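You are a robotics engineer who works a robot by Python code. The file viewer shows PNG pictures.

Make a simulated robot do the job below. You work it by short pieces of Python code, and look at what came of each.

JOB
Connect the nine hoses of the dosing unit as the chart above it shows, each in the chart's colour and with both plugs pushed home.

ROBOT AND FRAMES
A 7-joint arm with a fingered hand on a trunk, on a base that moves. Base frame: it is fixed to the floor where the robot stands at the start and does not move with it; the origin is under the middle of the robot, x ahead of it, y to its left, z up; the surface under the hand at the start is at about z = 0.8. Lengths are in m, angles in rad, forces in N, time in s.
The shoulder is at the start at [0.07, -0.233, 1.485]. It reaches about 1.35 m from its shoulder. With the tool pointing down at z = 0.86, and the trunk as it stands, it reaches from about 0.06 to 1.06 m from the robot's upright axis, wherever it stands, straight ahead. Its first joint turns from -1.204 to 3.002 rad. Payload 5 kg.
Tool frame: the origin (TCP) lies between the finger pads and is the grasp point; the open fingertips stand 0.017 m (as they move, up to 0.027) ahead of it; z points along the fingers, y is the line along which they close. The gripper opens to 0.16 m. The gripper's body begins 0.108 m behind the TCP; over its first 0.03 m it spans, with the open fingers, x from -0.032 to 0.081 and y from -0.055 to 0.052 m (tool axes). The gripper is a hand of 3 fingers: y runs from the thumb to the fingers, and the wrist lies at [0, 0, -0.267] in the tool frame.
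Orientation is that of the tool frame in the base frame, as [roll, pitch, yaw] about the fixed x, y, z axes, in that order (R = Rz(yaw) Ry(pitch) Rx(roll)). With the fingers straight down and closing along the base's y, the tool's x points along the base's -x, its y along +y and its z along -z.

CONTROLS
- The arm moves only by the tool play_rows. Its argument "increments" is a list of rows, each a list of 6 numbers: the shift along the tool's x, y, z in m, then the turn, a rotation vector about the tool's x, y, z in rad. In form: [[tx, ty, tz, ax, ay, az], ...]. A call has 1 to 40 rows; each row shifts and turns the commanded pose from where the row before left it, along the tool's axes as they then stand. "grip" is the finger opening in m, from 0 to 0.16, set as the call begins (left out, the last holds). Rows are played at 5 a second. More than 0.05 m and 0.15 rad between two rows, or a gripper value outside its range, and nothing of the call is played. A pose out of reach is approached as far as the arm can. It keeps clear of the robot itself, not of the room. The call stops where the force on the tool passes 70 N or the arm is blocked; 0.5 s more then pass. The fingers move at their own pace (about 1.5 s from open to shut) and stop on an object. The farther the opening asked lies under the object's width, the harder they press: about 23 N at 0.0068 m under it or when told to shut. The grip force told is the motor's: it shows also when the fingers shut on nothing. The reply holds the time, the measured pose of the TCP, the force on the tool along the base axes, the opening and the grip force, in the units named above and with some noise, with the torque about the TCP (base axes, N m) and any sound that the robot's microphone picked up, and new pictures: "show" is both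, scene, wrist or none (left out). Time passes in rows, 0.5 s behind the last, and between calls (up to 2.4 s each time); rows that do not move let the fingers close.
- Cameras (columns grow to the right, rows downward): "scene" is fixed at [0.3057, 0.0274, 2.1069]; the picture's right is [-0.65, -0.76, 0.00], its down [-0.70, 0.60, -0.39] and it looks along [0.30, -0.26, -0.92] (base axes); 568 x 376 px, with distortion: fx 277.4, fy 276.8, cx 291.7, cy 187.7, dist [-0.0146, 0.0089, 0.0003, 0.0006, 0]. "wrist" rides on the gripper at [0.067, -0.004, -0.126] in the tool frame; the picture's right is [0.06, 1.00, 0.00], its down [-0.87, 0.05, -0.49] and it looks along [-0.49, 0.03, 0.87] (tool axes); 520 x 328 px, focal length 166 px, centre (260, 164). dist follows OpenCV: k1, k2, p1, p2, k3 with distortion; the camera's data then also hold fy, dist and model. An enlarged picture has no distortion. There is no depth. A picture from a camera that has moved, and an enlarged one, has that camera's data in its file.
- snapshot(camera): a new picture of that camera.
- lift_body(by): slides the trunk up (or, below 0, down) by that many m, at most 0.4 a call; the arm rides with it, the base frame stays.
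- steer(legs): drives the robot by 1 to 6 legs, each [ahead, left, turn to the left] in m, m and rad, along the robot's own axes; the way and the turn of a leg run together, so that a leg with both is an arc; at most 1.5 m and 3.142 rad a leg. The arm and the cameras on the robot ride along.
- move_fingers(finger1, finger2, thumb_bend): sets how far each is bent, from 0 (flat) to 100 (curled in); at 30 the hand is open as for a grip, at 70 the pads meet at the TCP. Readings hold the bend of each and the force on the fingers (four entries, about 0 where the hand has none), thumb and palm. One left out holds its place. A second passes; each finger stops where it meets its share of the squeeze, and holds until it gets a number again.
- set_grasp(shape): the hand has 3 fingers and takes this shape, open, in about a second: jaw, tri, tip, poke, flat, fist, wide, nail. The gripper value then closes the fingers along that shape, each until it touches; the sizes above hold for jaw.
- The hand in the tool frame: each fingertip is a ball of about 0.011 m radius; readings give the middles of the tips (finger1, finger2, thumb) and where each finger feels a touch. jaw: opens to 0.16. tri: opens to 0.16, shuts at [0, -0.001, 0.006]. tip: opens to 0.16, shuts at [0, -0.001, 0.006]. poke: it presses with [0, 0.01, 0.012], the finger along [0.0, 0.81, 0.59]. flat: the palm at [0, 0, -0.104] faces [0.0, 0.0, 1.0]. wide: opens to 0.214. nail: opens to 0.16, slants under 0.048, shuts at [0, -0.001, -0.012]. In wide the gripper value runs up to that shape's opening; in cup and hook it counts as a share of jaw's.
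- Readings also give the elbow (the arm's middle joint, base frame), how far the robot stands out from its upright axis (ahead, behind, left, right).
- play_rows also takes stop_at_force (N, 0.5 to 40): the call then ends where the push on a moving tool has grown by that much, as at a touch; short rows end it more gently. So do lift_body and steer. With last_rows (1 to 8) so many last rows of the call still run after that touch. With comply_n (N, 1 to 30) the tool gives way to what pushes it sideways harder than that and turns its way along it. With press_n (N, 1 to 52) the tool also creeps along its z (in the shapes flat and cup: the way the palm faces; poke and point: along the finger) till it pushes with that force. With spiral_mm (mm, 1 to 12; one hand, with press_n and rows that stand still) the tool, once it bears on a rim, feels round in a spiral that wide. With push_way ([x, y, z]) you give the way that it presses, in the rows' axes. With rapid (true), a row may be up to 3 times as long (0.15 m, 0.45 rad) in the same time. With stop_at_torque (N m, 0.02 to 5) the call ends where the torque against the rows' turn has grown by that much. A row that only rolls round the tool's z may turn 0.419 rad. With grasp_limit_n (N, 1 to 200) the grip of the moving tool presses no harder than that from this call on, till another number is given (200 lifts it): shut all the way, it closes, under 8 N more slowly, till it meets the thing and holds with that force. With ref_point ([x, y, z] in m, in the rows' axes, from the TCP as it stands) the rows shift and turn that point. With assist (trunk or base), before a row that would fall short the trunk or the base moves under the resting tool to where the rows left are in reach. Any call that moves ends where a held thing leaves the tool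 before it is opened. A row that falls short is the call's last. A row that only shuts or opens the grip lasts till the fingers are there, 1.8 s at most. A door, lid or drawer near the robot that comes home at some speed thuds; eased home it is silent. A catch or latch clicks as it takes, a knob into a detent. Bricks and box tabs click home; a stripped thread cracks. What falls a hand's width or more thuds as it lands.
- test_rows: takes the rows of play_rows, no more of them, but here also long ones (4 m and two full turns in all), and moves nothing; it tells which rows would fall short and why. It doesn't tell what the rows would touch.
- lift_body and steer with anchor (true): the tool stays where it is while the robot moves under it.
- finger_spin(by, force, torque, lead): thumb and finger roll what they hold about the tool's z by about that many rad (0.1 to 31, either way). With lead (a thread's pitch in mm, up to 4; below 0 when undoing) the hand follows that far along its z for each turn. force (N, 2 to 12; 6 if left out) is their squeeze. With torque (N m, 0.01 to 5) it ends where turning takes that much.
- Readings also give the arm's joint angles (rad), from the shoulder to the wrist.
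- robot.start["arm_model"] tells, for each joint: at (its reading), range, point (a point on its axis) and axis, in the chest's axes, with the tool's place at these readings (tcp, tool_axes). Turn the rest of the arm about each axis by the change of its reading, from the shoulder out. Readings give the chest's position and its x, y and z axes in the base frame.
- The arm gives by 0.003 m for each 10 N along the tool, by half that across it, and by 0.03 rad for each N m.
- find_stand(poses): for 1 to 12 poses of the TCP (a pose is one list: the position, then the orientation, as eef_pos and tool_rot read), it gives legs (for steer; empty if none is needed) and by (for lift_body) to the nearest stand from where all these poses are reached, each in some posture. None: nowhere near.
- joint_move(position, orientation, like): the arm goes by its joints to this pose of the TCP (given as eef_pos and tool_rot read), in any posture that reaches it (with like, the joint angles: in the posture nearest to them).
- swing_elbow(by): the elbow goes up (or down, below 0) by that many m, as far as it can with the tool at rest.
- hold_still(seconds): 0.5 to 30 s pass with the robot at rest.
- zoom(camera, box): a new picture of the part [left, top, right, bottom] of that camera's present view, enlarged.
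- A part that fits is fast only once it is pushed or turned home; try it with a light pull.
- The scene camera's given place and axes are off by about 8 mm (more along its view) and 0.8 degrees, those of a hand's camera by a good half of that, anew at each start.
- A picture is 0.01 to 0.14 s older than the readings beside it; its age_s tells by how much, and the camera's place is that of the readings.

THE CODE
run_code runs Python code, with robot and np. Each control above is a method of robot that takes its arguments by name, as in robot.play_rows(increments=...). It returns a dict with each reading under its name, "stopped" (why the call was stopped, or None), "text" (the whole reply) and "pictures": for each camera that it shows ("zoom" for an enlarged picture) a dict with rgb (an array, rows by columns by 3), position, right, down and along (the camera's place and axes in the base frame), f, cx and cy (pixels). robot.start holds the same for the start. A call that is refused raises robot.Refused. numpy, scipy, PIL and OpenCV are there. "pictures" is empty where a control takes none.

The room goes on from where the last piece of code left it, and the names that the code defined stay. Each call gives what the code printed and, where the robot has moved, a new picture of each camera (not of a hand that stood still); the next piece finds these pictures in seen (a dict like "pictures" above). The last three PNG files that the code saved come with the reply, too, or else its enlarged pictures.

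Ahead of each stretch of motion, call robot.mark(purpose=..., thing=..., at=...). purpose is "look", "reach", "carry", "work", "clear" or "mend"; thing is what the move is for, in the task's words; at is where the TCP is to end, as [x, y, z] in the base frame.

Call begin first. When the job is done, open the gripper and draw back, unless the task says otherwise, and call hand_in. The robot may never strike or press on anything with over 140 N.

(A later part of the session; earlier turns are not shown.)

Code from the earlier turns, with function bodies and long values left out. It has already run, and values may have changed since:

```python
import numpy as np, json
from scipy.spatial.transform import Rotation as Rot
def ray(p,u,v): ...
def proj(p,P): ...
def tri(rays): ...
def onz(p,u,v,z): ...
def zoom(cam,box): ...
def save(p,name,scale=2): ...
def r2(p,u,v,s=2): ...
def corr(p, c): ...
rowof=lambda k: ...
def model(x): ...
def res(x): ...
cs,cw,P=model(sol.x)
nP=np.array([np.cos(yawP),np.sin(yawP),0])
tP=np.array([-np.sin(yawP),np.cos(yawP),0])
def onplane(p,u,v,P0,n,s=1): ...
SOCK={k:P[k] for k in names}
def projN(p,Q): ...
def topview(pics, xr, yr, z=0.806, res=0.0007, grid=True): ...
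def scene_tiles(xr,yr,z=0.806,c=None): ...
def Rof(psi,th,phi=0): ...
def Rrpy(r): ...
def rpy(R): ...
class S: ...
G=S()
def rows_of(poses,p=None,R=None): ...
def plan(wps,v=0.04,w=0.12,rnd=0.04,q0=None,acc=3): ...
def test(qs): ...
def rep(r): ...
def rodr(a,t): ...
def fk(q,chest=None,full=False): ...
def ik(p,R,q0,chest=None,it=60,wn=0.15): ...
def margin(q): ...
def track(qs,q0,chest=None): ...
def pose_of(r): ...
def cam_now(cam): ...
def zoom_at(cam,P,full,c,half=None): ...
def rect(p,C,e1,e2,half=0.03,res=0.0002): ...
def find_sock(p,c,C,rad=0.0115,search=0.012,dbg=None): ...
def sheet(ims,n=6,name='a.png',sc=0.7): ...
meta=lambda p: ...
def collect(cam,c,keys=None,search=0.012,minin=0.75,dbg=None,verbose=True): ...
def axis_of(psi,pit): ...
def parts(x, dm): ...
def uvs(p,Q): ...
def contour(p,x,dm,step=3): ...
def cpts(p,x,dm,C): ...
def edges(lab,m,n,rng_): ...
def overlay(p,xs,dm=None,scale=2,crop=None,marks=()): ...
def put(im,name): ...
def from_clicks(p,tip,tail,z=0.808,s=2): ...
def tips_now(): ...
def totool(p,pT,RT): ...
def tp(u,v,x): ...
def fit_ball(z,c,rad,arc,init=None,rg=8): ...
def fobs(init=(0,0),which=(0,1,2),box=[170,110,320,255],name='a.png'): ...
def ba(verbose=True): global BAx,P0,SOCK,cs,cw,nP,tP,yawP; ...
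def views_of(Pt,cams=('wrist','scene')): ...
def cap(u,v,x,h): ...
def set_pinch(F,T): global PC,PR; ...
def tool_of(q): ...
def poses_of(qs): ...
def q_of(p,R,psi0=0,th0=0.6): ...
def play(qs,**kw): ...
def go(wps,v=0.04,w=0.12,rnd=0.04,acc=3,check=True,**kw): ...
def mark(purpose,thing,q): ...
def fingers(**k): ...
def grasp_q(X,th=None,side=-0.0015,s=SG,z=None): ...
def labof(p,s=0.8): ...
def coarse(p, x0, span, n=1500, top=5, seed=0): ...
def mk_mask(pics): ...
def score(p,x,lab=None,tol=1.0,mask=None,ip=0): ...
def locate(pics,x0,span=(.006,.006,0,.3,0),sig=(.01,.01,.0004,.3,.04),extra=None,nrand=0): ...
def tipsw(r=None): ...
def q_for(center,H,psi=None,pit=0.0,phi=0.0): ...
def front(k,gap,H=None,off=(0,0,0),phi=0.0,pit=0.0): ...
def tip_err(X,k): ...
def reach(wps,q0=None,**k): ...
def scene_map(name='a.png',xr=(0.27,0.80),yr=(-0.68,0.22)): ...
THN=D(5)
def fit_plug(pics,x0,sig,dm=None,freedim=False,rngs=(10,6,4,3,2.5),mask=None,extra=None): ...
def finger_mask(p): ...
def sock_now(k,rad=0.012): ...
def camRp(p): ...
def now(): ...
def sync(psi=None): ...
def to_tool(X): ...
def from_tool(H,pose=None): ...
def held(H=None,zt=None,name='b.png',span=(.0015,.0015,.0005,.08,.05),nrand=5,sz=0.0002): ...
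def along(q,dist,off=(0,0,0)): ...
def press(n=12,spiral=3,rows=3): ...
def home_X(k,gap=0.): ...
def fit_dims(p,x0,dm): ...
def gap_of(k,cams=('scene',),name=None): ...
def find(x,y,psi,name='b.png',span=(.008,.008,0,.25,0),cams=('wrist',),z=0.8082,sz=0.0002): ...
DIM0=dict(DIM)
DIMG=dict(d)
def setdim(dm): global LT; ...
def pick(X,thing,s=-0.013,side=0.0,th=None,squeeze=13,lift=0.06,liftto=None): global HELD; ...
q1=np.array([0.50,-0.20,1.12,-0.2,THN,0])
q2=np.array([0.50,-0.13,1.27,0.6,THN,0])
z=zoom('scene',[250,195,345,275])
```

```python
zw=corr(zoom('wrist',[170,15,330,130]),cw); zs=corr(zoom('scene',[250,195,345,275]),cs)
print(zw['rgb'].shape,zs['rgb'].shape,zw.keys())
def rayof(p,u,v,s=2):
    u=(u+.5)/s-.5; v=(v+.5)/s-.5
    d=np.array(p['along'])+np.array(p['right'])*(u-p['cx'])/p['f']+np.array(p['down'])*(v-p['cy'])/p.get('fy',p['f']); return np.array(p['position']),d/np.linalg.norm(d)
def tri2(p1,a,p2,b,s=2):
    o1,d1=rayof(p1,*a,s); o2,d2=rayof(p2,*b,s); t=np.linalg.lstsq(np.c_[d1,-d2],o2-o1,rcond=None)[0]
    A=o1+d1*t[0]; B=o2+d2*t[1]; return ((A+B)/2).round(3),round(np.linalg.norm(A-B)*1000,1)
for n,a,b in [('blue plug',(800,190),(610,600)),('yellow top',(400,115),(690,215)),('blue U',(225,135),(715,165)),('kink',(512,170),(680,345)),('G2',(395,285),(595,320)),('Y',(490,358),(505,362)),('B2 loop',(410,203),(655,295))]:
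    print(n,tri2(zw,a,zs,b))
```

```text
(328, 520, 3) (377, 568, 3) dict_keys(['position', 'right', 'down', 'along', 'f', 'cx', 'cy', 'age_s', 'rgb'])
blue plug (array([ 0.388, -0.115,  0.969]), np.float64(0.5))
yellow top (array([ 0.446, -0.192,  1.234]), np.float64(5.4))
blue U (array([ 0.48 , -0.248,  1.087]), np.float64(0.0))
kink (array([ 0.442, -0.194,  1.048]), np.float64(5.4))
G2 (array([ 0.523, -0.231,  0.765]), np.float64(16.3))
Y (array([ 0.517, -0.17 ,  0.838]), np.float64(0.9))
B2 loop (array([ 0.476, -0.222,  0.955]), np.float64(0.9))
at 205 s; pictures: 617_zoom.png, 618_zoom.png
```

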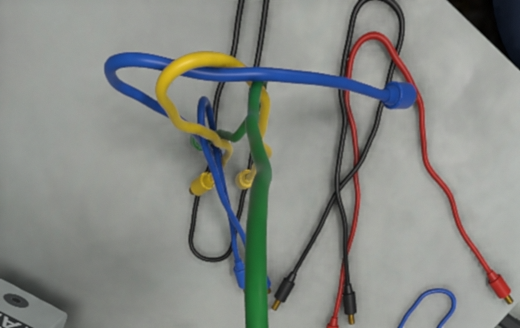

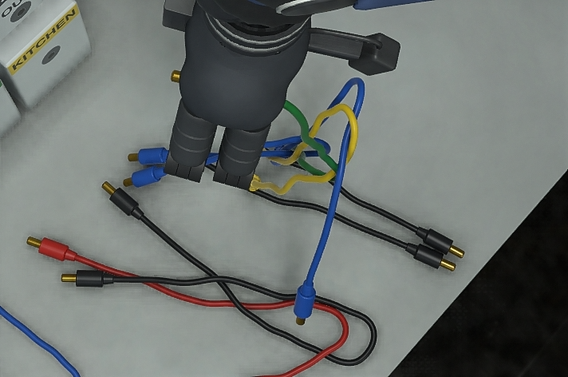

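```python
sync()
q2=np.array([0.57,-0.15,1.37,0.6,THN,0])
mark('carry','green hose',q2)
r=go([q2],v=0.015,w=0.1); tipsw(); print(r.get('sound'))
HELD,sc=held(name=None)
z=zoom('wrist',[150,0,370,160]); save(z,'b.png')
z=zoom('scene',[225,165,345,265]); save(z,'a.png')
```

```text
t 208.1 pos [0.5708, -0.1488, 1.3568] F [0.2, 0.5, 0.1] open 0.0054 ff 9.2 stop None j [2.225, 0.812, -2.136, 1.808, -1.325, 0.368, 0.328]
   pinch [ 0.5699 -0.1493  1.3688  0.6012  0.083  -0.0046] off mm [-0.1  0.6 -1.2] rot mrad [-6.2  0.9  1.2]
  F [0.2, 0.5, 0.1] forces [3.5, 5.9, 11.0] ff 9.2 tips [[0.0149, 0.0105, -0.0112], [-0.015, 0.0154, -0.0102], [0.0001, -0.0173, -0.0137]] 
  world [[0.5518, -0.149, 1.3667], [0.5737, -0.1281, 1.3681], [0.5795, -0.1637, 1.3705]] touch [[0.56, -0.1517, 1.3658], [0.5789, -0.1351, 1.3689], [0.576, -0.1556, 1.3682]] t 208.1
None
held [ 0.5838 -0.1425  1.3637  0.6186  0.0879] score 0.88 in tool mm [-15.2  -1.   -5.2] [-1.     0.017 -0.004]
at 214 s; pictures: scene, wrist, b.png, a.png
```

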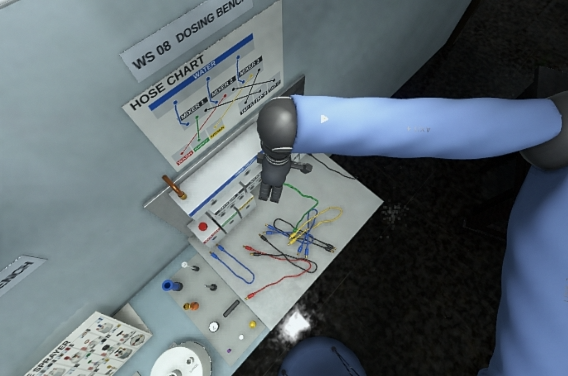

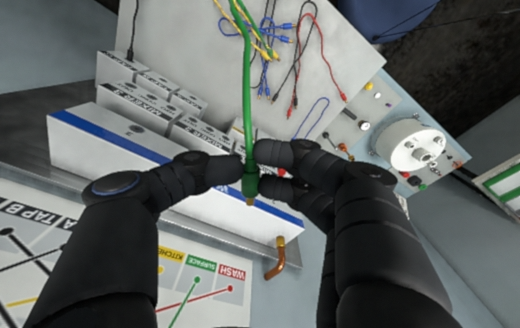

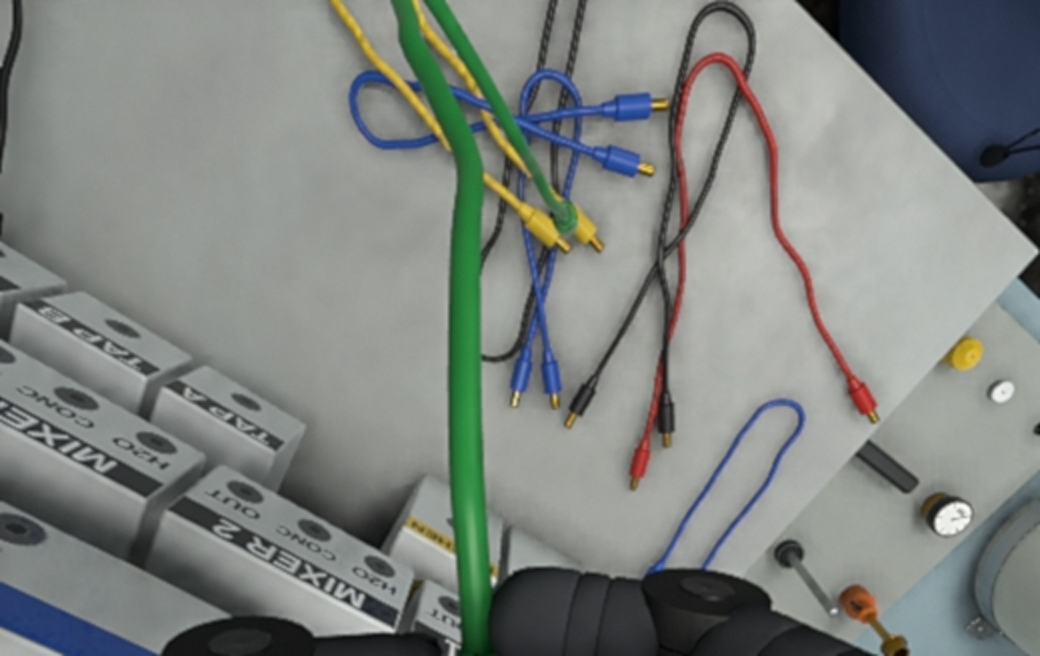

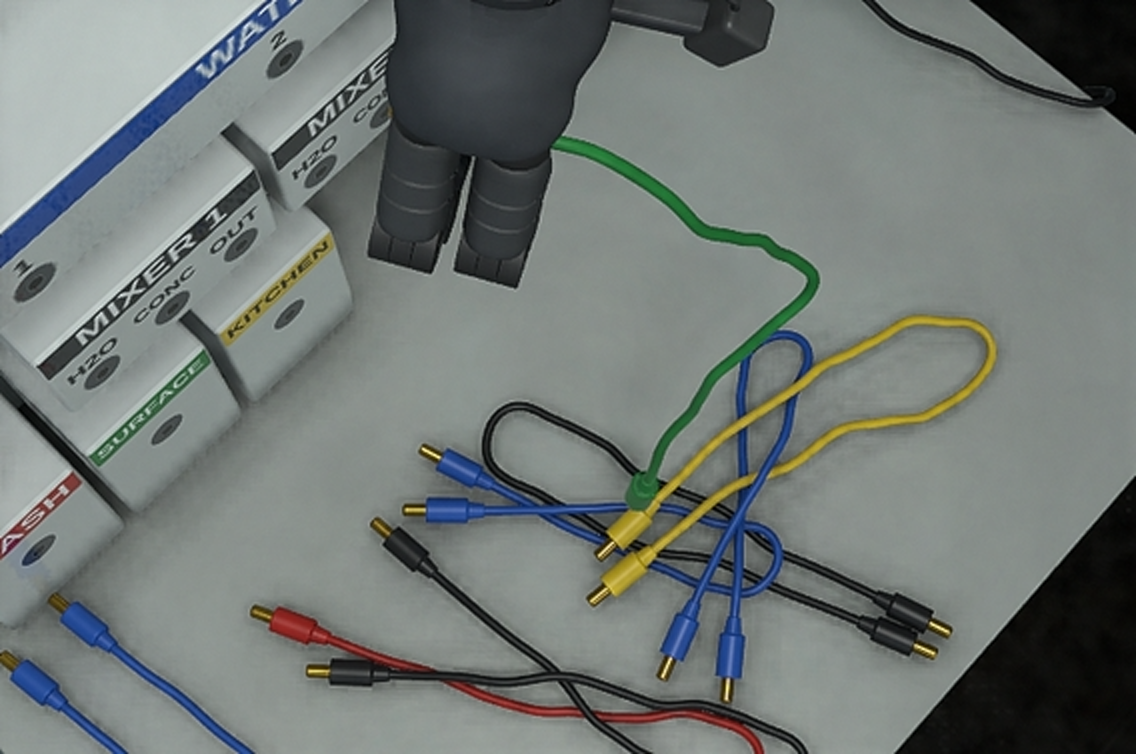

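```python
sync()
qf=front('SURF',0.025); print(qf)
q1=np.array([0.595,-0.05,1.17,0.6,THN,0]); q2=np.array([0.625,-0.015,0.93,0.35,THN,0])
mark('carry','green hose',front('SURF',0.0))
r=go([q1,q2,qf],v=0.028,w=0.1); tipsw(); print(r.get('sound'))
HELD,sc=held()
tip_err(from_tool(HELD),'SURF'); Q,inl,p=sock_now('SURF')
scene_map('a.png')
print(front('SURF',0.01))
```

```text
[ 0.6575 -0.0002  0.892   0.0782 -0.0038  0.    ]
t 223.2 pos [0.6593, 0.003, 0.881] F [-0.6, 0.7, 0.1] open 0.0049 ff 9.3 stop None j [1.497, 0.417, -2.129, 1.307, -0.984, 0.073, 0.846]
   pinch [ 0.6593  0.003   0.893   0.0806 -0.001  -0.0006] off mm [1.9 3.2 1. ] rot mrad [-0.4 -2.9  2.4]
  F [-0.6, 0.7, 0.1] forces [3.3, 5.5, 10.7] ff 9.3 tips [[0.015, 0.0089, -0.0109], [-0.015, 0.0154, -0.0102], [0.0001, -0.0173, -0.0137]] 
  world [[0.6436, 0.0107, 0.8919], [0.673, 0.0196, 0.8912], [0.6606, -0.0142, 0.8947]] touch [[0.6489, 0.0058, 0.8909], [0.6741, 0.011, 0.8913], [0.6622, -0.0059, 0.8923]] t 223.2
None
held [ 0.673   0.0007  0.888   0.1072 -0.0268] score 0.77 in tool mm [-15.   -1.1  -5.2] [-0.999  0.026  0.026]
tip rel socket mm: in -24.6 left 1.0 up 2.1 | yaw 0.012 pitch -0.027
socket seen: left -1.3 up 0.9  r 12.2 inl 1.00
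[0.6724 0.0015 0.8916 0.0697 0.026  0.    ]
at 223 s; pictures: scene, wrist, b.png, a.png
```

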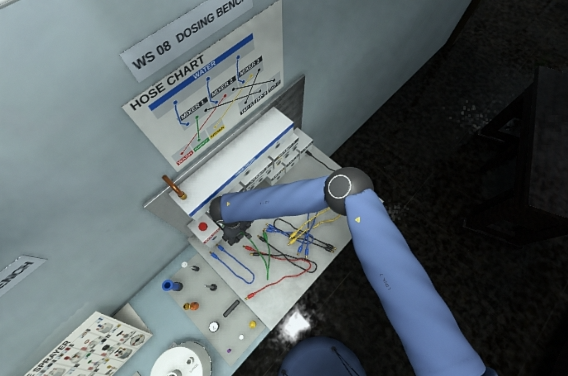

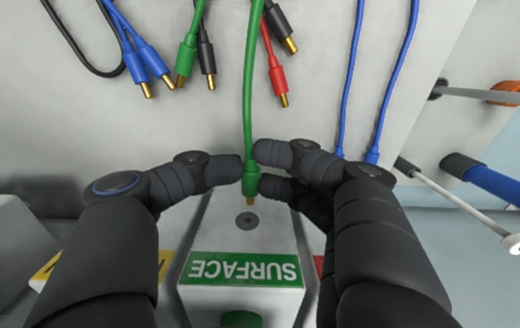

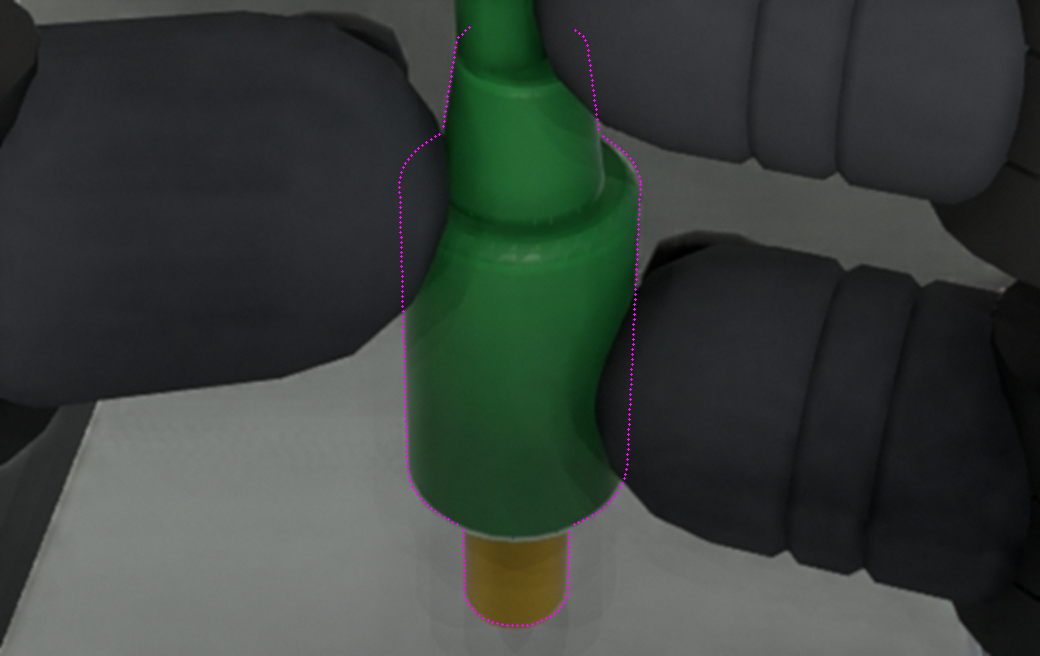

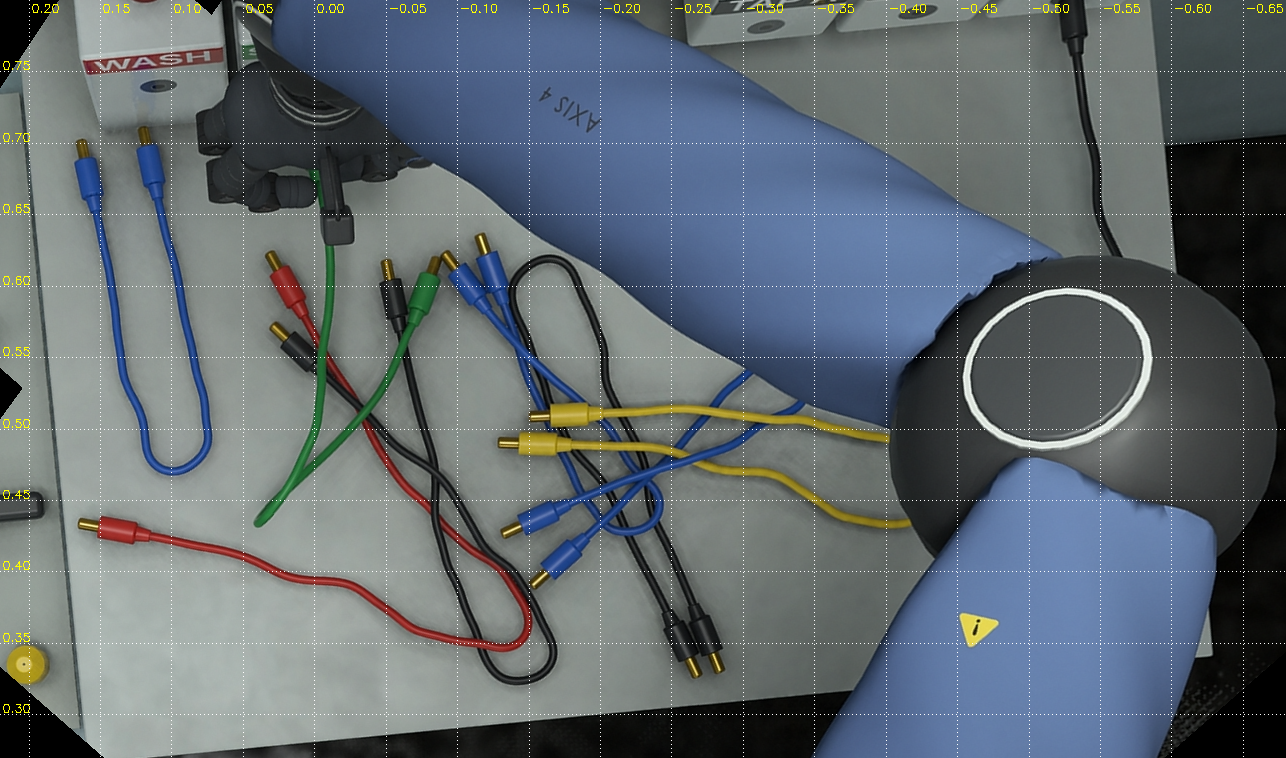

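```python
def qfront(k,gap,thmin=0.10,phi=0.0,off=(0,0,0)):
    q=front(k,gap,off=off,phi=phi)
    if q[4]<thmin: 
        pit=thmin-q[4]; q=front(k,gap,off=np.array(off)+[0,0,gap*pit],phi=phi,pit=pit)
    return q
def look_in(k,name='b.png'):
    global HELD
    HELD,sc=held(name=None); X=from_tool(HELD); t=tip_err(X,k); Q,inl,p=sock_now(k); e=t-(Q-SOCK[k])
    print('  tip rel SEEN socket: in %.1f left %.1f up %.1f'%(e@nP*1000,e@tP*1000,e[2]*1000))
    V=views_of(X[:3]+axis_of(X[3],X[4])*0.02,('wrist',))[0]
    if name: put(overlay(V,[X],marks=[Q]),name)
    return Q-SOCK[k],e,inl
sync(); OFF=(Q-SOCK['SURF'])*[1,1,0.5]
q=qfront('SURF',0.005,off=OFF); print(q)
go([q],v=0.008,w=0.04,acc=2); robot.hold_still(seconds=0.5)
OFF2,e,inl=look_in('SURF')
```

```text
[0.6771 0.0007 0.8889 0.0696 0.1    0.    ]
t 224.3 pos [0.6789, 0.0011, 0.8759] F [-1.3, -0.3, -0.5] open 0.0049 ff 9.4 stop None j [1.487, 0.436, -2.122, 1.325, -0.92, -0.017, 0.859]
   pinch [0.6778 0.001  0.8878 0.0666 0.096  0.0006] off mm [ 0.6  0.3 -1.1] rot mrad [ 0.3  4.1 -3. ]
held [0.6909 0.0012 0.8843 0.0898 0.1009] score 0.91 in tool mm [-14.7  -1.1  -5.2] [-1.     0.024 -0.005]
tip rel socket mm: in -6.9 left -0.7 up 1.8 | yaw -0.005 pitch 0.101
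socket seen: left -0.1 up 0.4  r 12.3 inl 0.92
  tip rel SEEN socket: in -6.9 left -0.6 up 1.3
at 225 s; pictures: scene, wrist, b.png
```

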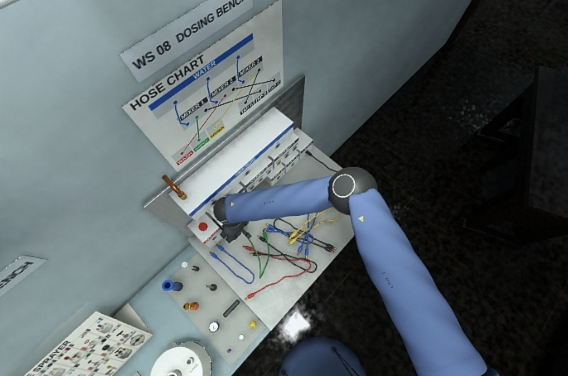

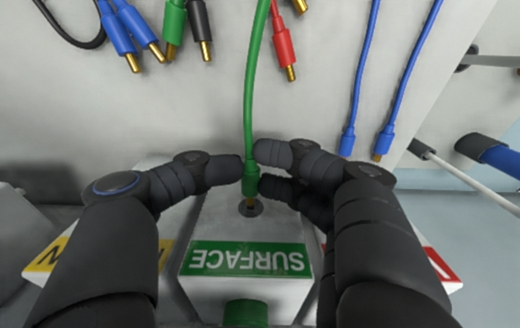

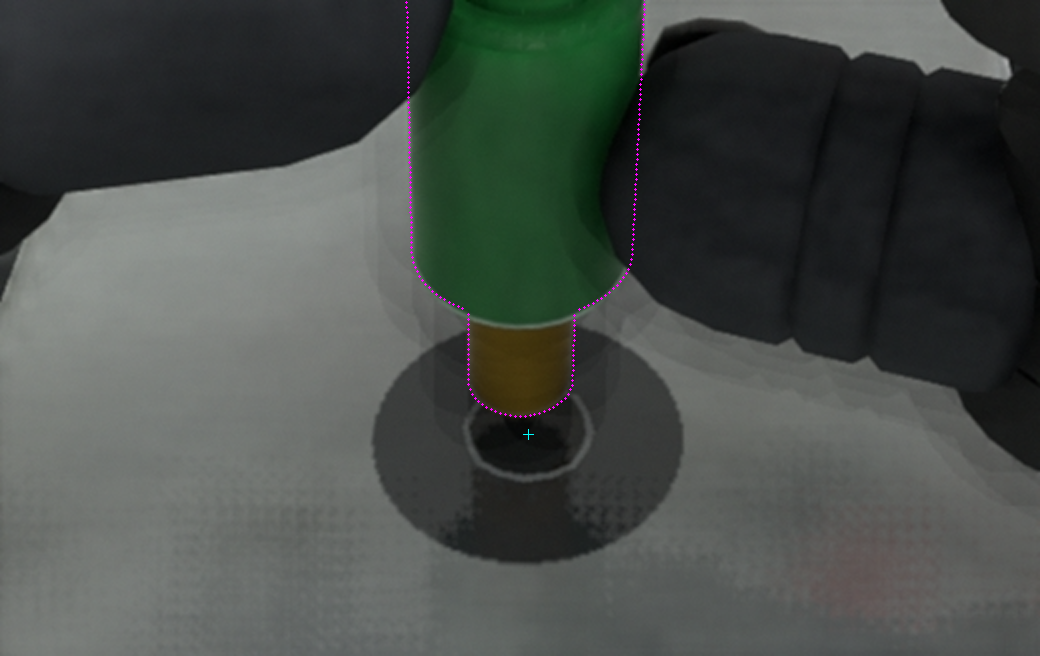

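```python
sync(); mark('work','green hose plug into SURFACE',along(G.q,0.021))
q=along(G.q,0.008,off=tP*0.0005+[0,0,-0.0013])
go([q],v=0.003,acc=1,stop_at_force=4,check=False); tipsw()
r=press(n=12,spiral=3); print(r['text'][:300])
H2,sc=held(); tip_err(from_tool(H2),'SURF')
```

```text
t 226.2 pos [0.6833, 0.0028, 0.8739] F [-3.0, -0.2, 0.3] open 0.0049 ff 11.2 stop stopped in row 3: the force on the tool changed by as much as was asked; the commanded pose now lies on the row's line, as far along as the tool got j [1.482, 0.429, -2.119, 1.311, -0.92, -0.014, 0.852]
   pinch [0.6821 0.0027 0.8858 0.0667 0.098  0.0006] off mm [0. 0. 0.] rot mrad [0. 0. 0.]
  F [-3.0, -0.2, 0.3] forces [3.9, 5.7, 12.1] ff 11.2 tips [[0.015, 0.0089, -0.0109], [-0.015, 0.0154, -0.0102], [0.0001, -0.0173, -0.0137]] 
  world [[0.6667, 0.0106, 0.8833], [0.6962, 0.0191, 0.8855], [0.683, -0.0146, 0.8875]] touch [[0.6719, 0.0052, 0.8824], [0.6965, 0.0109, 0.8855], [0.6853, -0.0061, 0.8855]] t 226.2
press went in 14.5 left -0.6 up 2.5 | stop: stopped in row 3: it sank and bears again, or is held from two sides; the commanded pose is now the measured one {'mean force': [-4.83, -0.4, 0.15], 'moment': [0.01, -0.1, -0.04]}
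  F [-5.0, -0.8, 0.6] forces [4.9, 7.0, 14.6] ff 13.0 tips [[0.015, 0.0089, -0.0109], [-0.0156, 0.0141, -0.011], [0.0, -0.0166, -0.0137]] 
  world [[0.6813, 0.0131, 0.8847], [0.711, 0.0206, 0.89], [0.6975, -0.0113, 0.89]] touch [[0.687, 0.0074, 0.8847], [0.7117, 0.0134, 0.887], [0.6986, -0.0041, 0.8877]] t 235.7
time: 235.7
eef_pos: [0.6986, 0.0055, 0.8765]
tool_rot: [3.14, 0.172, -3.066]
wrist_force: [-5.0, -0.8, 0.6]
mean force: [-4.83, -0.4, 0.15]
moment: [0.01, -0.1, -0.04]
opening: 0.0049
finger_force: 13.0
shape: nail
bend: [74.0, 73.0, 58.0]
finger forces: [4.9, 7.0, 0.1, 0.0, 14.6, 0.0]
fingertips: 
held [0.709  0.0042 0.8846 0.1051 0.1489] score 0.64 in tool mm [-13.1  -1.1  -5.1] [-0.999  0.028  0.026]
tip rel socket mm: in 11.3 left 1.0 up 3.3 | yaw 0.010 pitch 0.149
at 236 s; hardest press of base, trunk or arm so far: 45 N; pictures: scene, wrist, b.png
```

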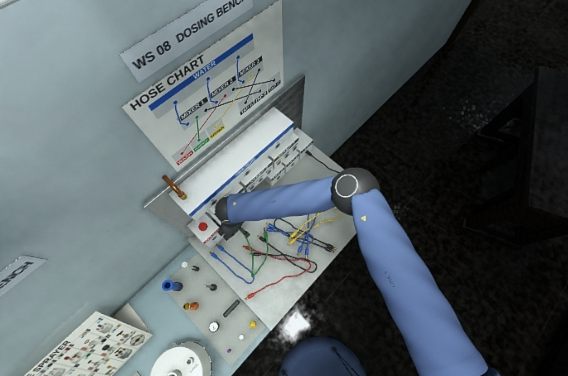

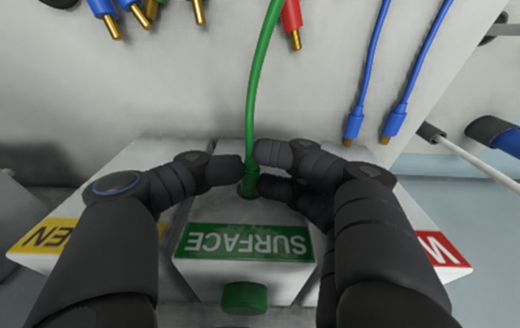

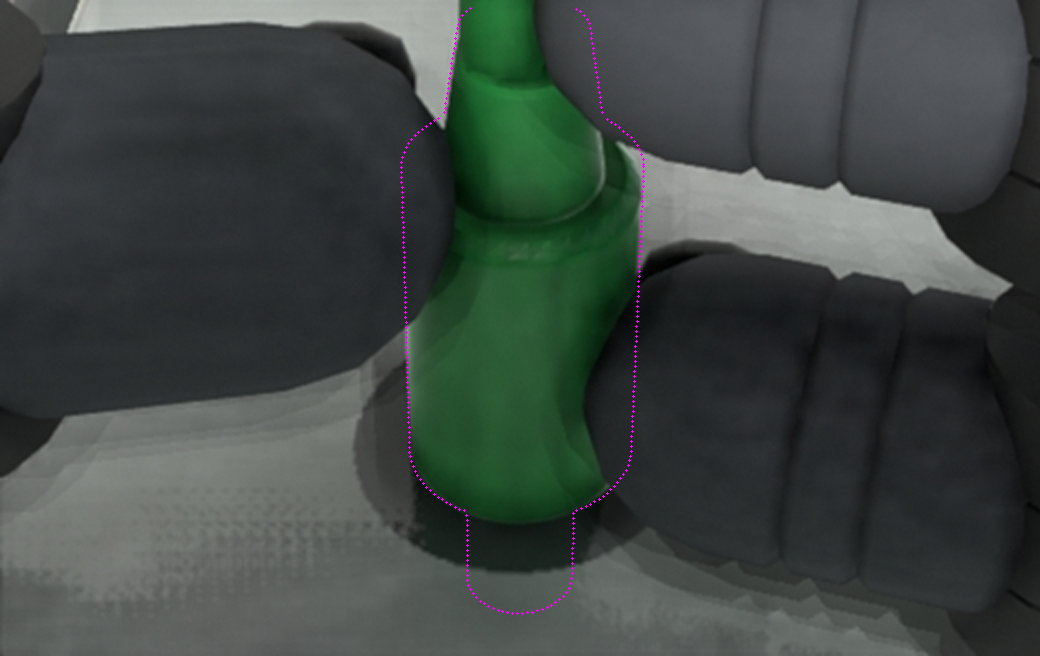

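```python
print(r['text'])
print(robot.start['arm_model'])
z=zoom('scene',[195,175,275,255]); save(z,'a.png')
save(robot.snapshot(camera='wrist')['pictures']['wrist'],'c.png')
print({k:v.round(4).tolist() for k,v in SOCK.items()})
```

```text
time: 235.7
eef_pos: [0.6986, 0.0055, 0.8765]
tool_rot: [3.14, 0.172, -3.066]
wrist_force: [-5.0, -0.8, 0.6]
mean force: [-4.83, -0.4, 0.15]
moment: [0.01, -0.1, -0.04]
opening: 0.0049
finger_force: 13.0
shape: nail
bend: [74.0, 73.0, 58.0]
finger forces: [4.9, 7.0, 0.1, 0.0, 14.6, 0.0]
fingertips: [[0.015, 0.0089, -0.0109], [-0.0156, 0.0141, -0.011], [0.0, -0.0166, -0.0137]]
touch: [[0.0099, 0.0028, -0.01], [-0.0153, 0.0069, -0.008], [-0.0012, -0.0096, -0.0112]]
joint angles: [1.473, 0.45, -2.1, 1.332, -0.878, -0.094, 0.834]
elbow: [0.382, -0.2533, 1.465]
joints allow a turn about the tool's z of: [2.443, -4.014]
the tool went since the first touch: [0.0158, 0.0011, 0.0022]
the forearm leant on something, up to 46 N
trunk travel left (down, up): [-0.927, 0.013]
robot x, y, heading: [-0.2044, 0.1974, -0.005]
stands out: [0.927, 0.28, 0.28, 0.555]
chest position: [-0.1936, 0.1919, 1.5362]
chest axes: [[1.0, -0.0058, -0.0052], [0.0058, 1.0, 0.0034], [0.0052, -0.0034, 1.0]]
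heard: snap
hardest press of base, trunk or arm so far: 45 N
stopped in row 3: it sank and bears again, or is held from two sides; the commanded pose is now the measured one
{'at': [-0.52412, 2.50018, 0.76864, 2.33351, -0.98681, 0.52273, 1.5146], 'range': [[-1.15192, 2.96706], [-0.40143, 2.56563], [-2.56563, 2.56563], [0.03491, 2.51327], [-1.46608, 1.46608], [-2.00713, 2.00713], [-3.00197, 3.00197]], 'point': [[0.0652, -0.1395, 0.0013], [0.0652, -0.2274, 0.0016], [0.1324, -0.3278, 0.1191], [0.3205, -0.5409, 0.3933], [0.4908, -0.1973, 0.2082], [0.5382, -0.2005, 0.1268], [0.5385, -0.2008, 0.0718]], 'axis': [[0.0, -1.0, 0.0039], [-0.8673, 0.002, 0.4977], [0.3988, -0.5956, 0.6973], [-0.3889, 0.5788, 0.7168], [0.8621, -0.0457, 0.5046], [0.0566, 0.9984, -0.0063], [0.006, -0.0067, -1.0]], 'slides': [False, False, False, False, False, False, False], 'tcp': [0.5398, -0.2022, -0.1399], 'tool_axes': [[-1.0, 0.0005, -0.006], [0.0005, 1.0, -0.0067], [0.006, -0.0067, -1.0]]}
{'W1': [0.7223, 0.0146, 1.1725], 'M1H': [0.7223, 0.0149, 1.0273], 'M1C': [0.7271, -0.0351, 1.0273], 'M1O': [0.7318, -0.0851, 1.0273], 'WASH': [0.7137, 0.1044, 0.8851], 'SURF': [0.7233, 0.0048, 0.8851], 'KIT': [0.7328, -0.095, 0.8851], 'W2': [0.7375, -0.1449, 1.1725], 'M2H': [0.7375, -0.1447, 1.0273], 'M2C': [0.7423, -0.1948, 1.0273], 'M2O': [0.7471, -0.2447, 1.0273], 'W3': [0.7528, -0.3044, 1.1725], 'TC': [0.7709, -0.4939, 0.8878], 'TB': [0.7614, -0.3941, 0.8878], 'TA': [0.7518, -0.2943, 0.8878], 'M3O': [0.7623, -0.4041, 1.0273], 'M3C': [0.7575, -0.3541, 1.0273], 'M3H': [0.7528, -0.3042, 1.0273]}
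at 236 s; hardest press of base, trunk or arm so far: 45 N; pictures: a.png, c.png
```

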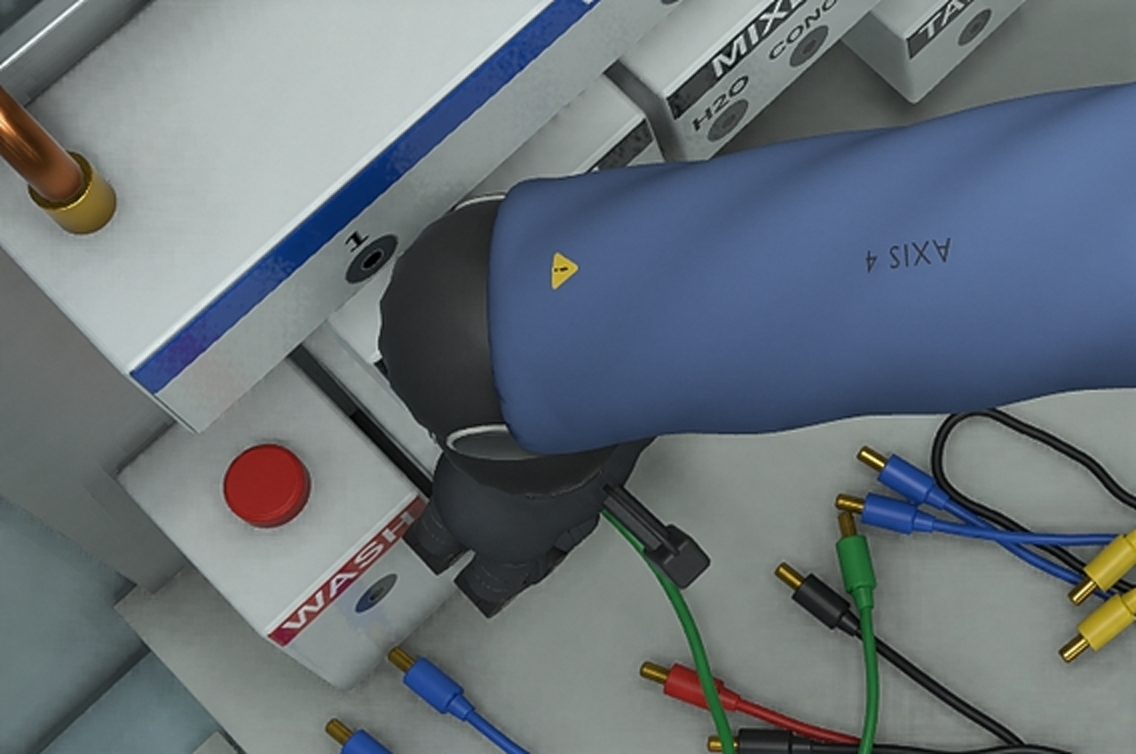

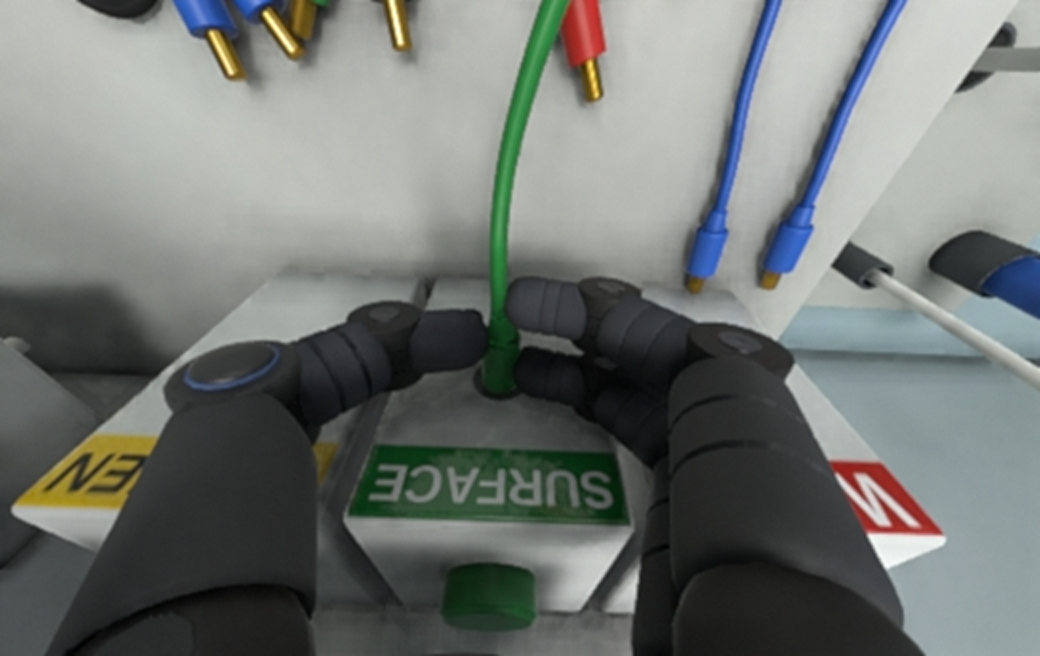

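```python
AM=robot.start['arm_model']
def fk(j,chest=None):
    cp,cR=chest if chest is not None else CH
    pts=[np.array(p,float) for p in AM['point']]+[np.array(AM['tcp'],float)]; ax=[np.array(a,float)/np.linalg.norm(a) for a in AM['axis']]; T=np.array(AM['tool_axes'],float).T
    for i in range(7):
        R=Rot.from_rotvec(ax[i]*(j[i]-AM['at'][i])).as_matrix()
        for k in range(i+1,8): pts[k]=pts[i]+R@(pts[k]-pts[i])
        for k in range(i+1,7): ax[k]=R@ax[k]
        T=R@T
    return np.array([cp+cR@p for p in pts]),np.array([cR@a for a in ax]),cR@T
def chest_of(r): return np.array(r['chest position']),np.array(r['chest axes']).T
CH=chest_of(r)
def face_d(P): return -(P-SOCK['W1'])@nP
for j in ([1.473, 0.45, -2.1, 1.332, -0.878, -0.094, 0.834],[1.482, 0.429, -2.119, 1.311, -0.92, -0.014, 0.852]):
    P,A,T=fk(j); print(P[3:].round(4),'\n dist to face',[round(face_d(p),4) for p in P[3:]],'\n axes',A[3:].round(2))
```

```text
[[ 0.3845 -0.2538  1.4661]
 [ 0.6391 -0.0016  1.2361]
 [ 0.6486  0.0047  1.1425]
 [ 0.6583  0.0052  1.0884]
 [ 0.6955  0.0069  0.88  ]] 
 dist to face [np.float64(0.3617), np.float64(0.0844), np.float64(0.0743), np.float64(0.0646), np.float64(0.0273)] 
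 axes [[ 0.31  0.45  0.84]
 [ 0.79 -0.61  0.04]
 [ 0.6   0.79  0.11]
 [ 0.18  0.01 -0.98]]
[[ 0.3894 -0.2432  1.4698]
 [ 0.6451  0.0053  1.237 ]
 [ 0.6532  0.0065  1.1431]
 [ 0.6586  0.0067  1.0884]
 [ 0.6794  0.0074  0.8777]] 
 dist to face [np.float64(0.3559), np.float64(0.0777), np.float64(0.0695), np.float64(0.0641), np.float64(0.0433)] 
 axes [[ 0.3   0.47  0.83]
 [ 0.79 -0.61  0.06]
 [ 0.6   0.8   0.06]
 [ 0.1   0.   -1.  ]]
at 236 s; hardest press of base, trunk or arm so far: 45 N; pictures: none, as the robot has not moved
```

```python
def extra(r):
    t=[l for l in r['text'].split('\n') if any(w in l for w in('heard','leant','bump','struck','left the'))]
    if t: print('   >>',t)
def pull_test(d=0.005):
    sync(); p0=G.p.copy(); R=G.R; v=R.T@(-nP*d/2)
    r=robot.play_rows(increments=[[*map(float,v),0,0,0]]*2+[[0]*6]*2); G.last=r; extra(r)
    p,_=pose_of(r); F=np.array(r.get('mean force',r['wrist_force'])); print('pull: moved %.1f mm, force %.1f N'%((p0-p)@nP*1000,F@nP),F); return r
mark('work','green hose plug in SURFACE',along(G.q,-0.003))
r=pull_test(0.005)
H2,sc=held(H2); tip_err(from_tool(H2),'SURF')
```

```text
pull: moved -0.9 mm, force 7.1 N [ 7.03  0.89 -0.38]
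held [ 0.7101  0.0028  0.8872  0.108  -0.031 ] score 0.67 in tool mm [-14.2  -1.   -5.1] [-0.978  0.033  0.206]
tip rel socket mm: in 12.5 left -0.4 up 1.2 | yaw 0.013 pitch -0.031
at 237 s; hardest press of base, trunk or arm so far: 45 N; pictures: scene, wrist, b.png
```

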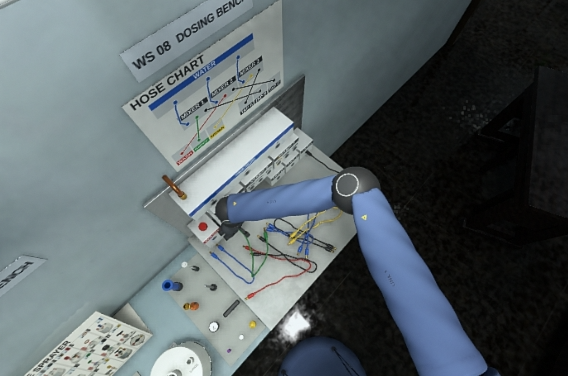

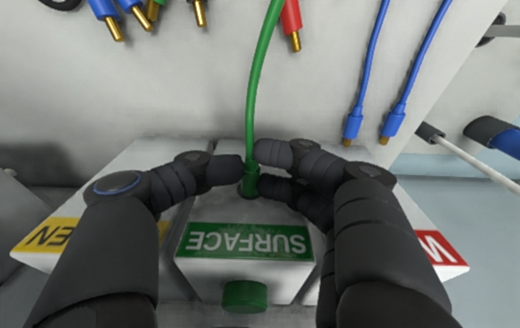

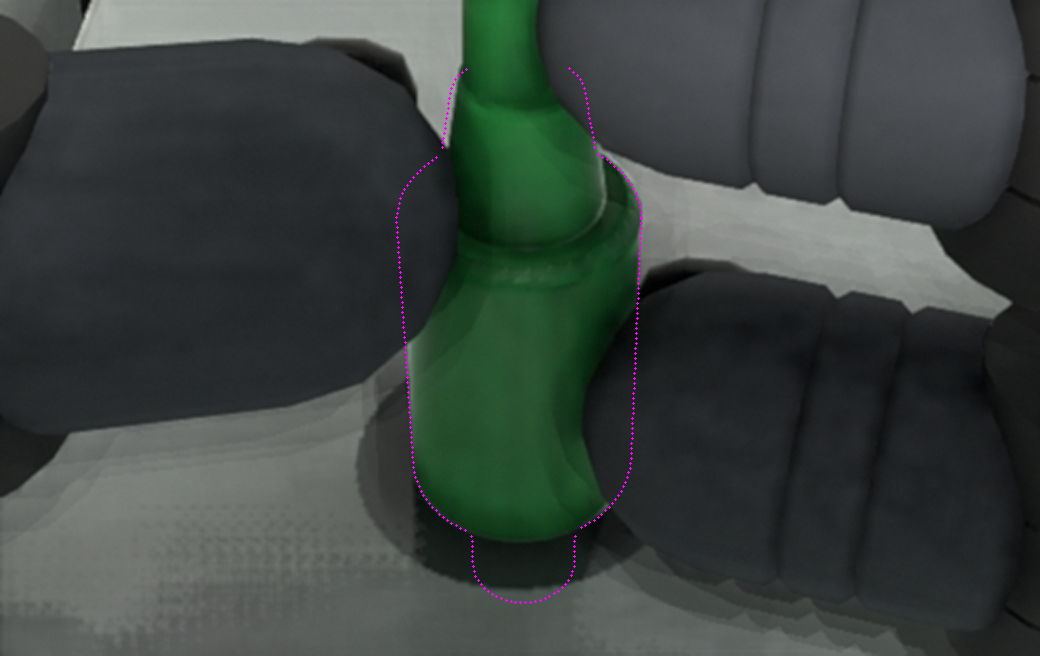

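```python
def release(opening=0.024,ease=0.002):
    sync(); v=G.R.T@(nP*ease)
    r=robot.play_rows(increments=[[*map(float,v),0,0,0]],grip=opening); 
    r=robot.play_rows(increments=[[0]*6]*2); G.last=r; extra(r); tipsw(); sync()
q2=np.array([0.56,-0.13,0.97,0.9,THN,0])
mark('clear','green hose',q2)
release(0.026,0.003)
q0=G.q.copy(); q1=along(q0,-0.012,off=[0,0,0.028])
r=go([q1,along(q0,-0.05,off=[0,-0.01,0.06]),q2],v=0.03,rnd=0.02); extra(r)
scene_map('a.png')
save(robot.snapshot(camera='wrist')['pictures']['wrist'],'c.png')
gap_of('SURF',name='b.png');
```

```text
F [-0.6, -0.7, -0.4] forces [0.0, 0.1, 0.0] ff 0.1 tips [[0.0149, 0.0243, -0.0118], [-0.0152, 0.0244, -0.0117], [-0.0001, -0.0248, -0.0128]] 
  world [[0.6789, 0.0261, 0.8872], [0.7085, 0.0285, 0.8922], [0.6972, -0.0217, 0.8905]] touch [] t 237.9
t 240.8 pos [0.5626, -0.1279, 0.9579] F [-0.3, 0.4, 0.0] open 0.0262 ff 0.2 stop None j [1.635, 0.787, -2.142, 1.71, -0.958, -0.035, -0.005]
   pinch [ 0.5619 -0.1287  0.9699  0.899   0.087  -0.0066] off mm [ 1.9  1.3 -0.1] rot mrad [-4.3 -5.  -1. ]
SURF gap 0.2 mm yaw -0.003 pitch 0.002 score 0.89
at 241 s; hardest press of base, trunk or arm so far: 45 N; pictures: scene, wrist, a.png, c.png, b.png
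```

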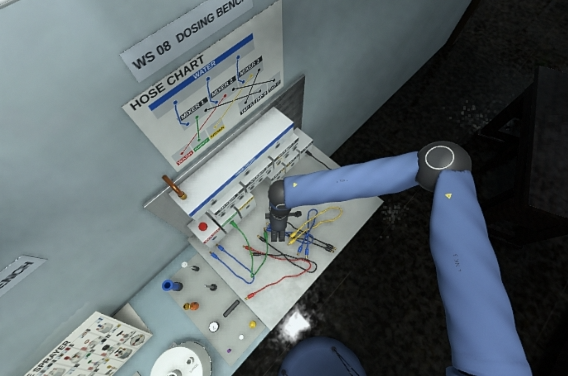

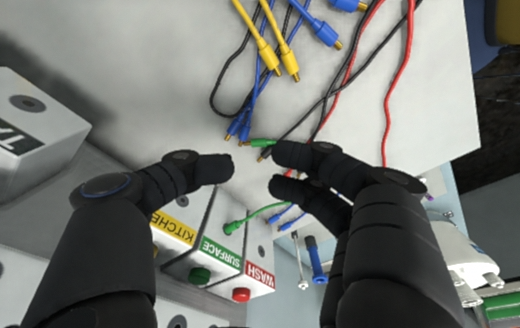

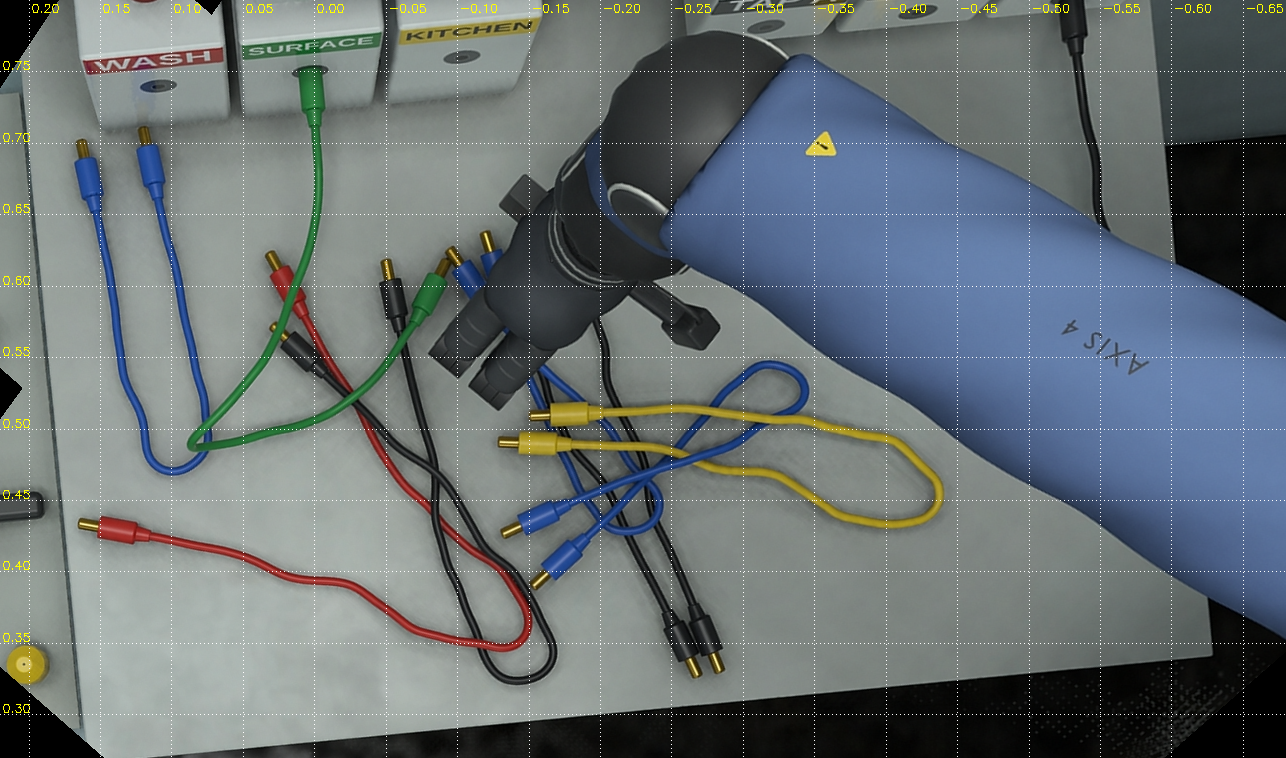

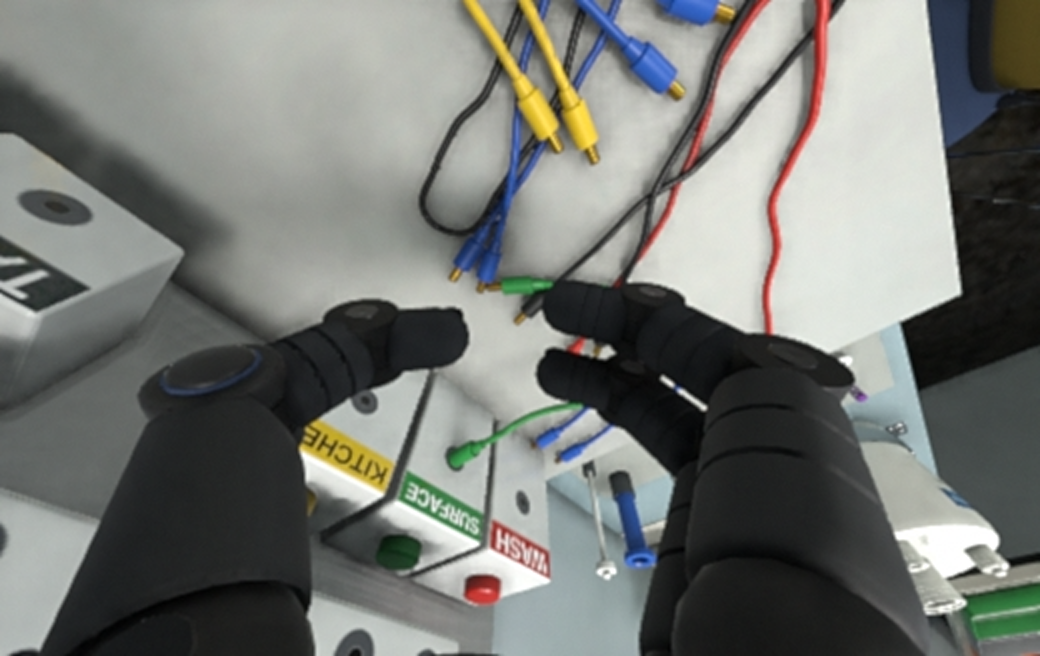

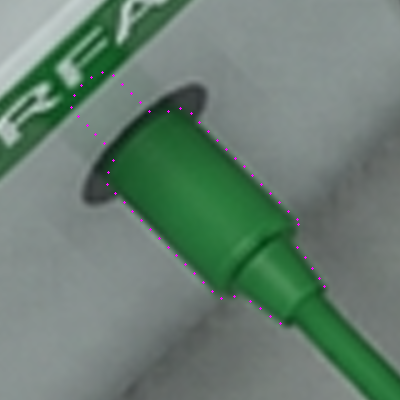

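```python
setdim(DIM0)
z=zoom('wrist',[200,0,380,114]); save(z,'a.png')
Ya,s=find(0.49,-0.155,np.pi/2,name='b.png',span=(.008,.008,.005,.2,.15),cams=('wrist','scene'),z=0.812,sz=0.006)
Yb,s=find(0.51,-0.178,np.pi/2,name='c.png',span=(.008,.008,.005,.2,.15),cams=('wrist','scene'),z=0.816,sz=0.006)
print(DIM0,DIMG)
```

```text
plug [ 0.491  -0.1551  0.8106  1.5038 -0.1038] score 0.50
plug [ 0.5108 -0.1767  0.819   1.5858 -0.1238] score 0.56
{'rp': 0.0039, 'lp': 0.014, 'rb': 0.0079, 'lb': 0.0256, 'rc1': 0.0055, 'rc2': 0.0043, 'lc': 0.0093} {'rp': 0.004, 'lp': 0.013, 'rb': 0.0081, 'lb': np.float64(0.025593783309215377), 'rc1': np.float64(0.005664955810152428), 'rc2': np.float64(0.004259351103128749), 'lc': np.float64(0.009637140355783147)}
at 241 s; hardest press of base, trunk or arm so far: 45 N; pictures: a.png
```

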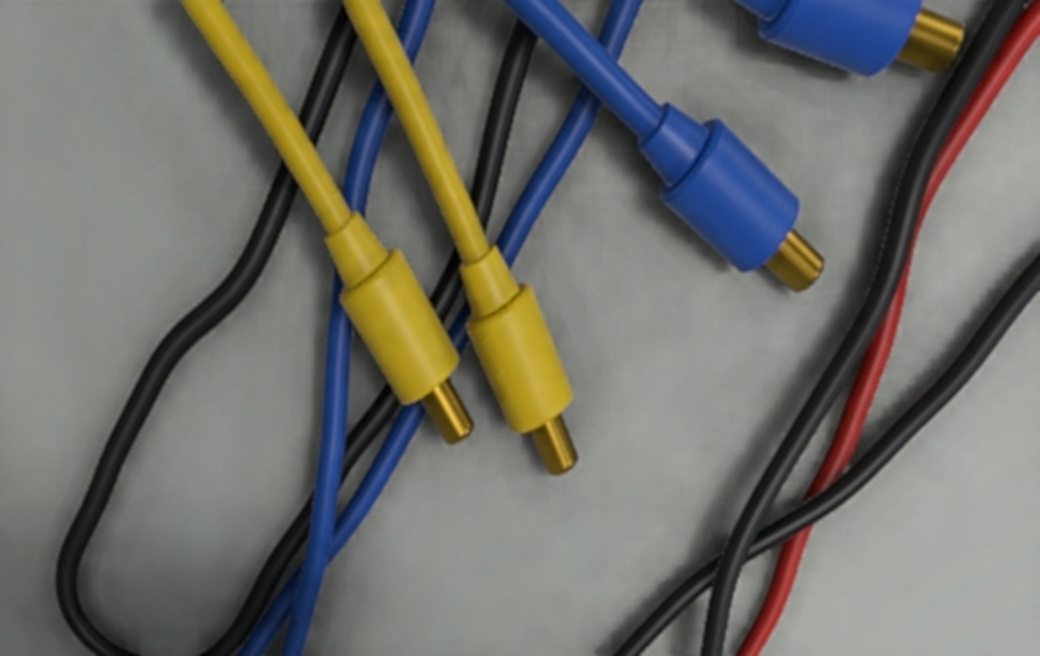

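```python
sync()
qh=np.array([0.514,-0.215,0.875,1.57,THN,0.12])
mark('reach','yellow hose',[0.514,-0.228,0.826,1.57,THN,0.12])
r=go([qh],v=0.03,grip=0.016); extra(r)
robot.hold_still(seconds=0.5)
zw=corr(zoom('wrist',[160,30,360,156]),cw); save(zw,'a.png')
save(robot.snapshot(camera='wrist')['pictures']['wrist'],'c.png')
print(Rof(1.57,THN,0.12).round(2))
```

```text
t 243.0 pos [0.5128, -0.2133, 0.8615] F [-0.4, -0.1, 0.2] open 0.0155 ff 0.2 stop None j [1.503, 0.826, -2.161, 1.536, -0.963, 0.12, -0.848]
   pinch [ 0.5143 -0.2144  0.8734  1.5651  0.0917  0.1251] off mm [ 0.2  0.7 -1.6] rot mrad [ 4.4  5.1 -5.5]
[[-0.01 -0.99 -0.12]
 [-1.    0.    0.09]
 [-0.09  0.12 -0.99]]
at 244 s; hardest press of base, trunk or arm so far: 45 N; pictures: scene, wrist, a.png, c.png
```

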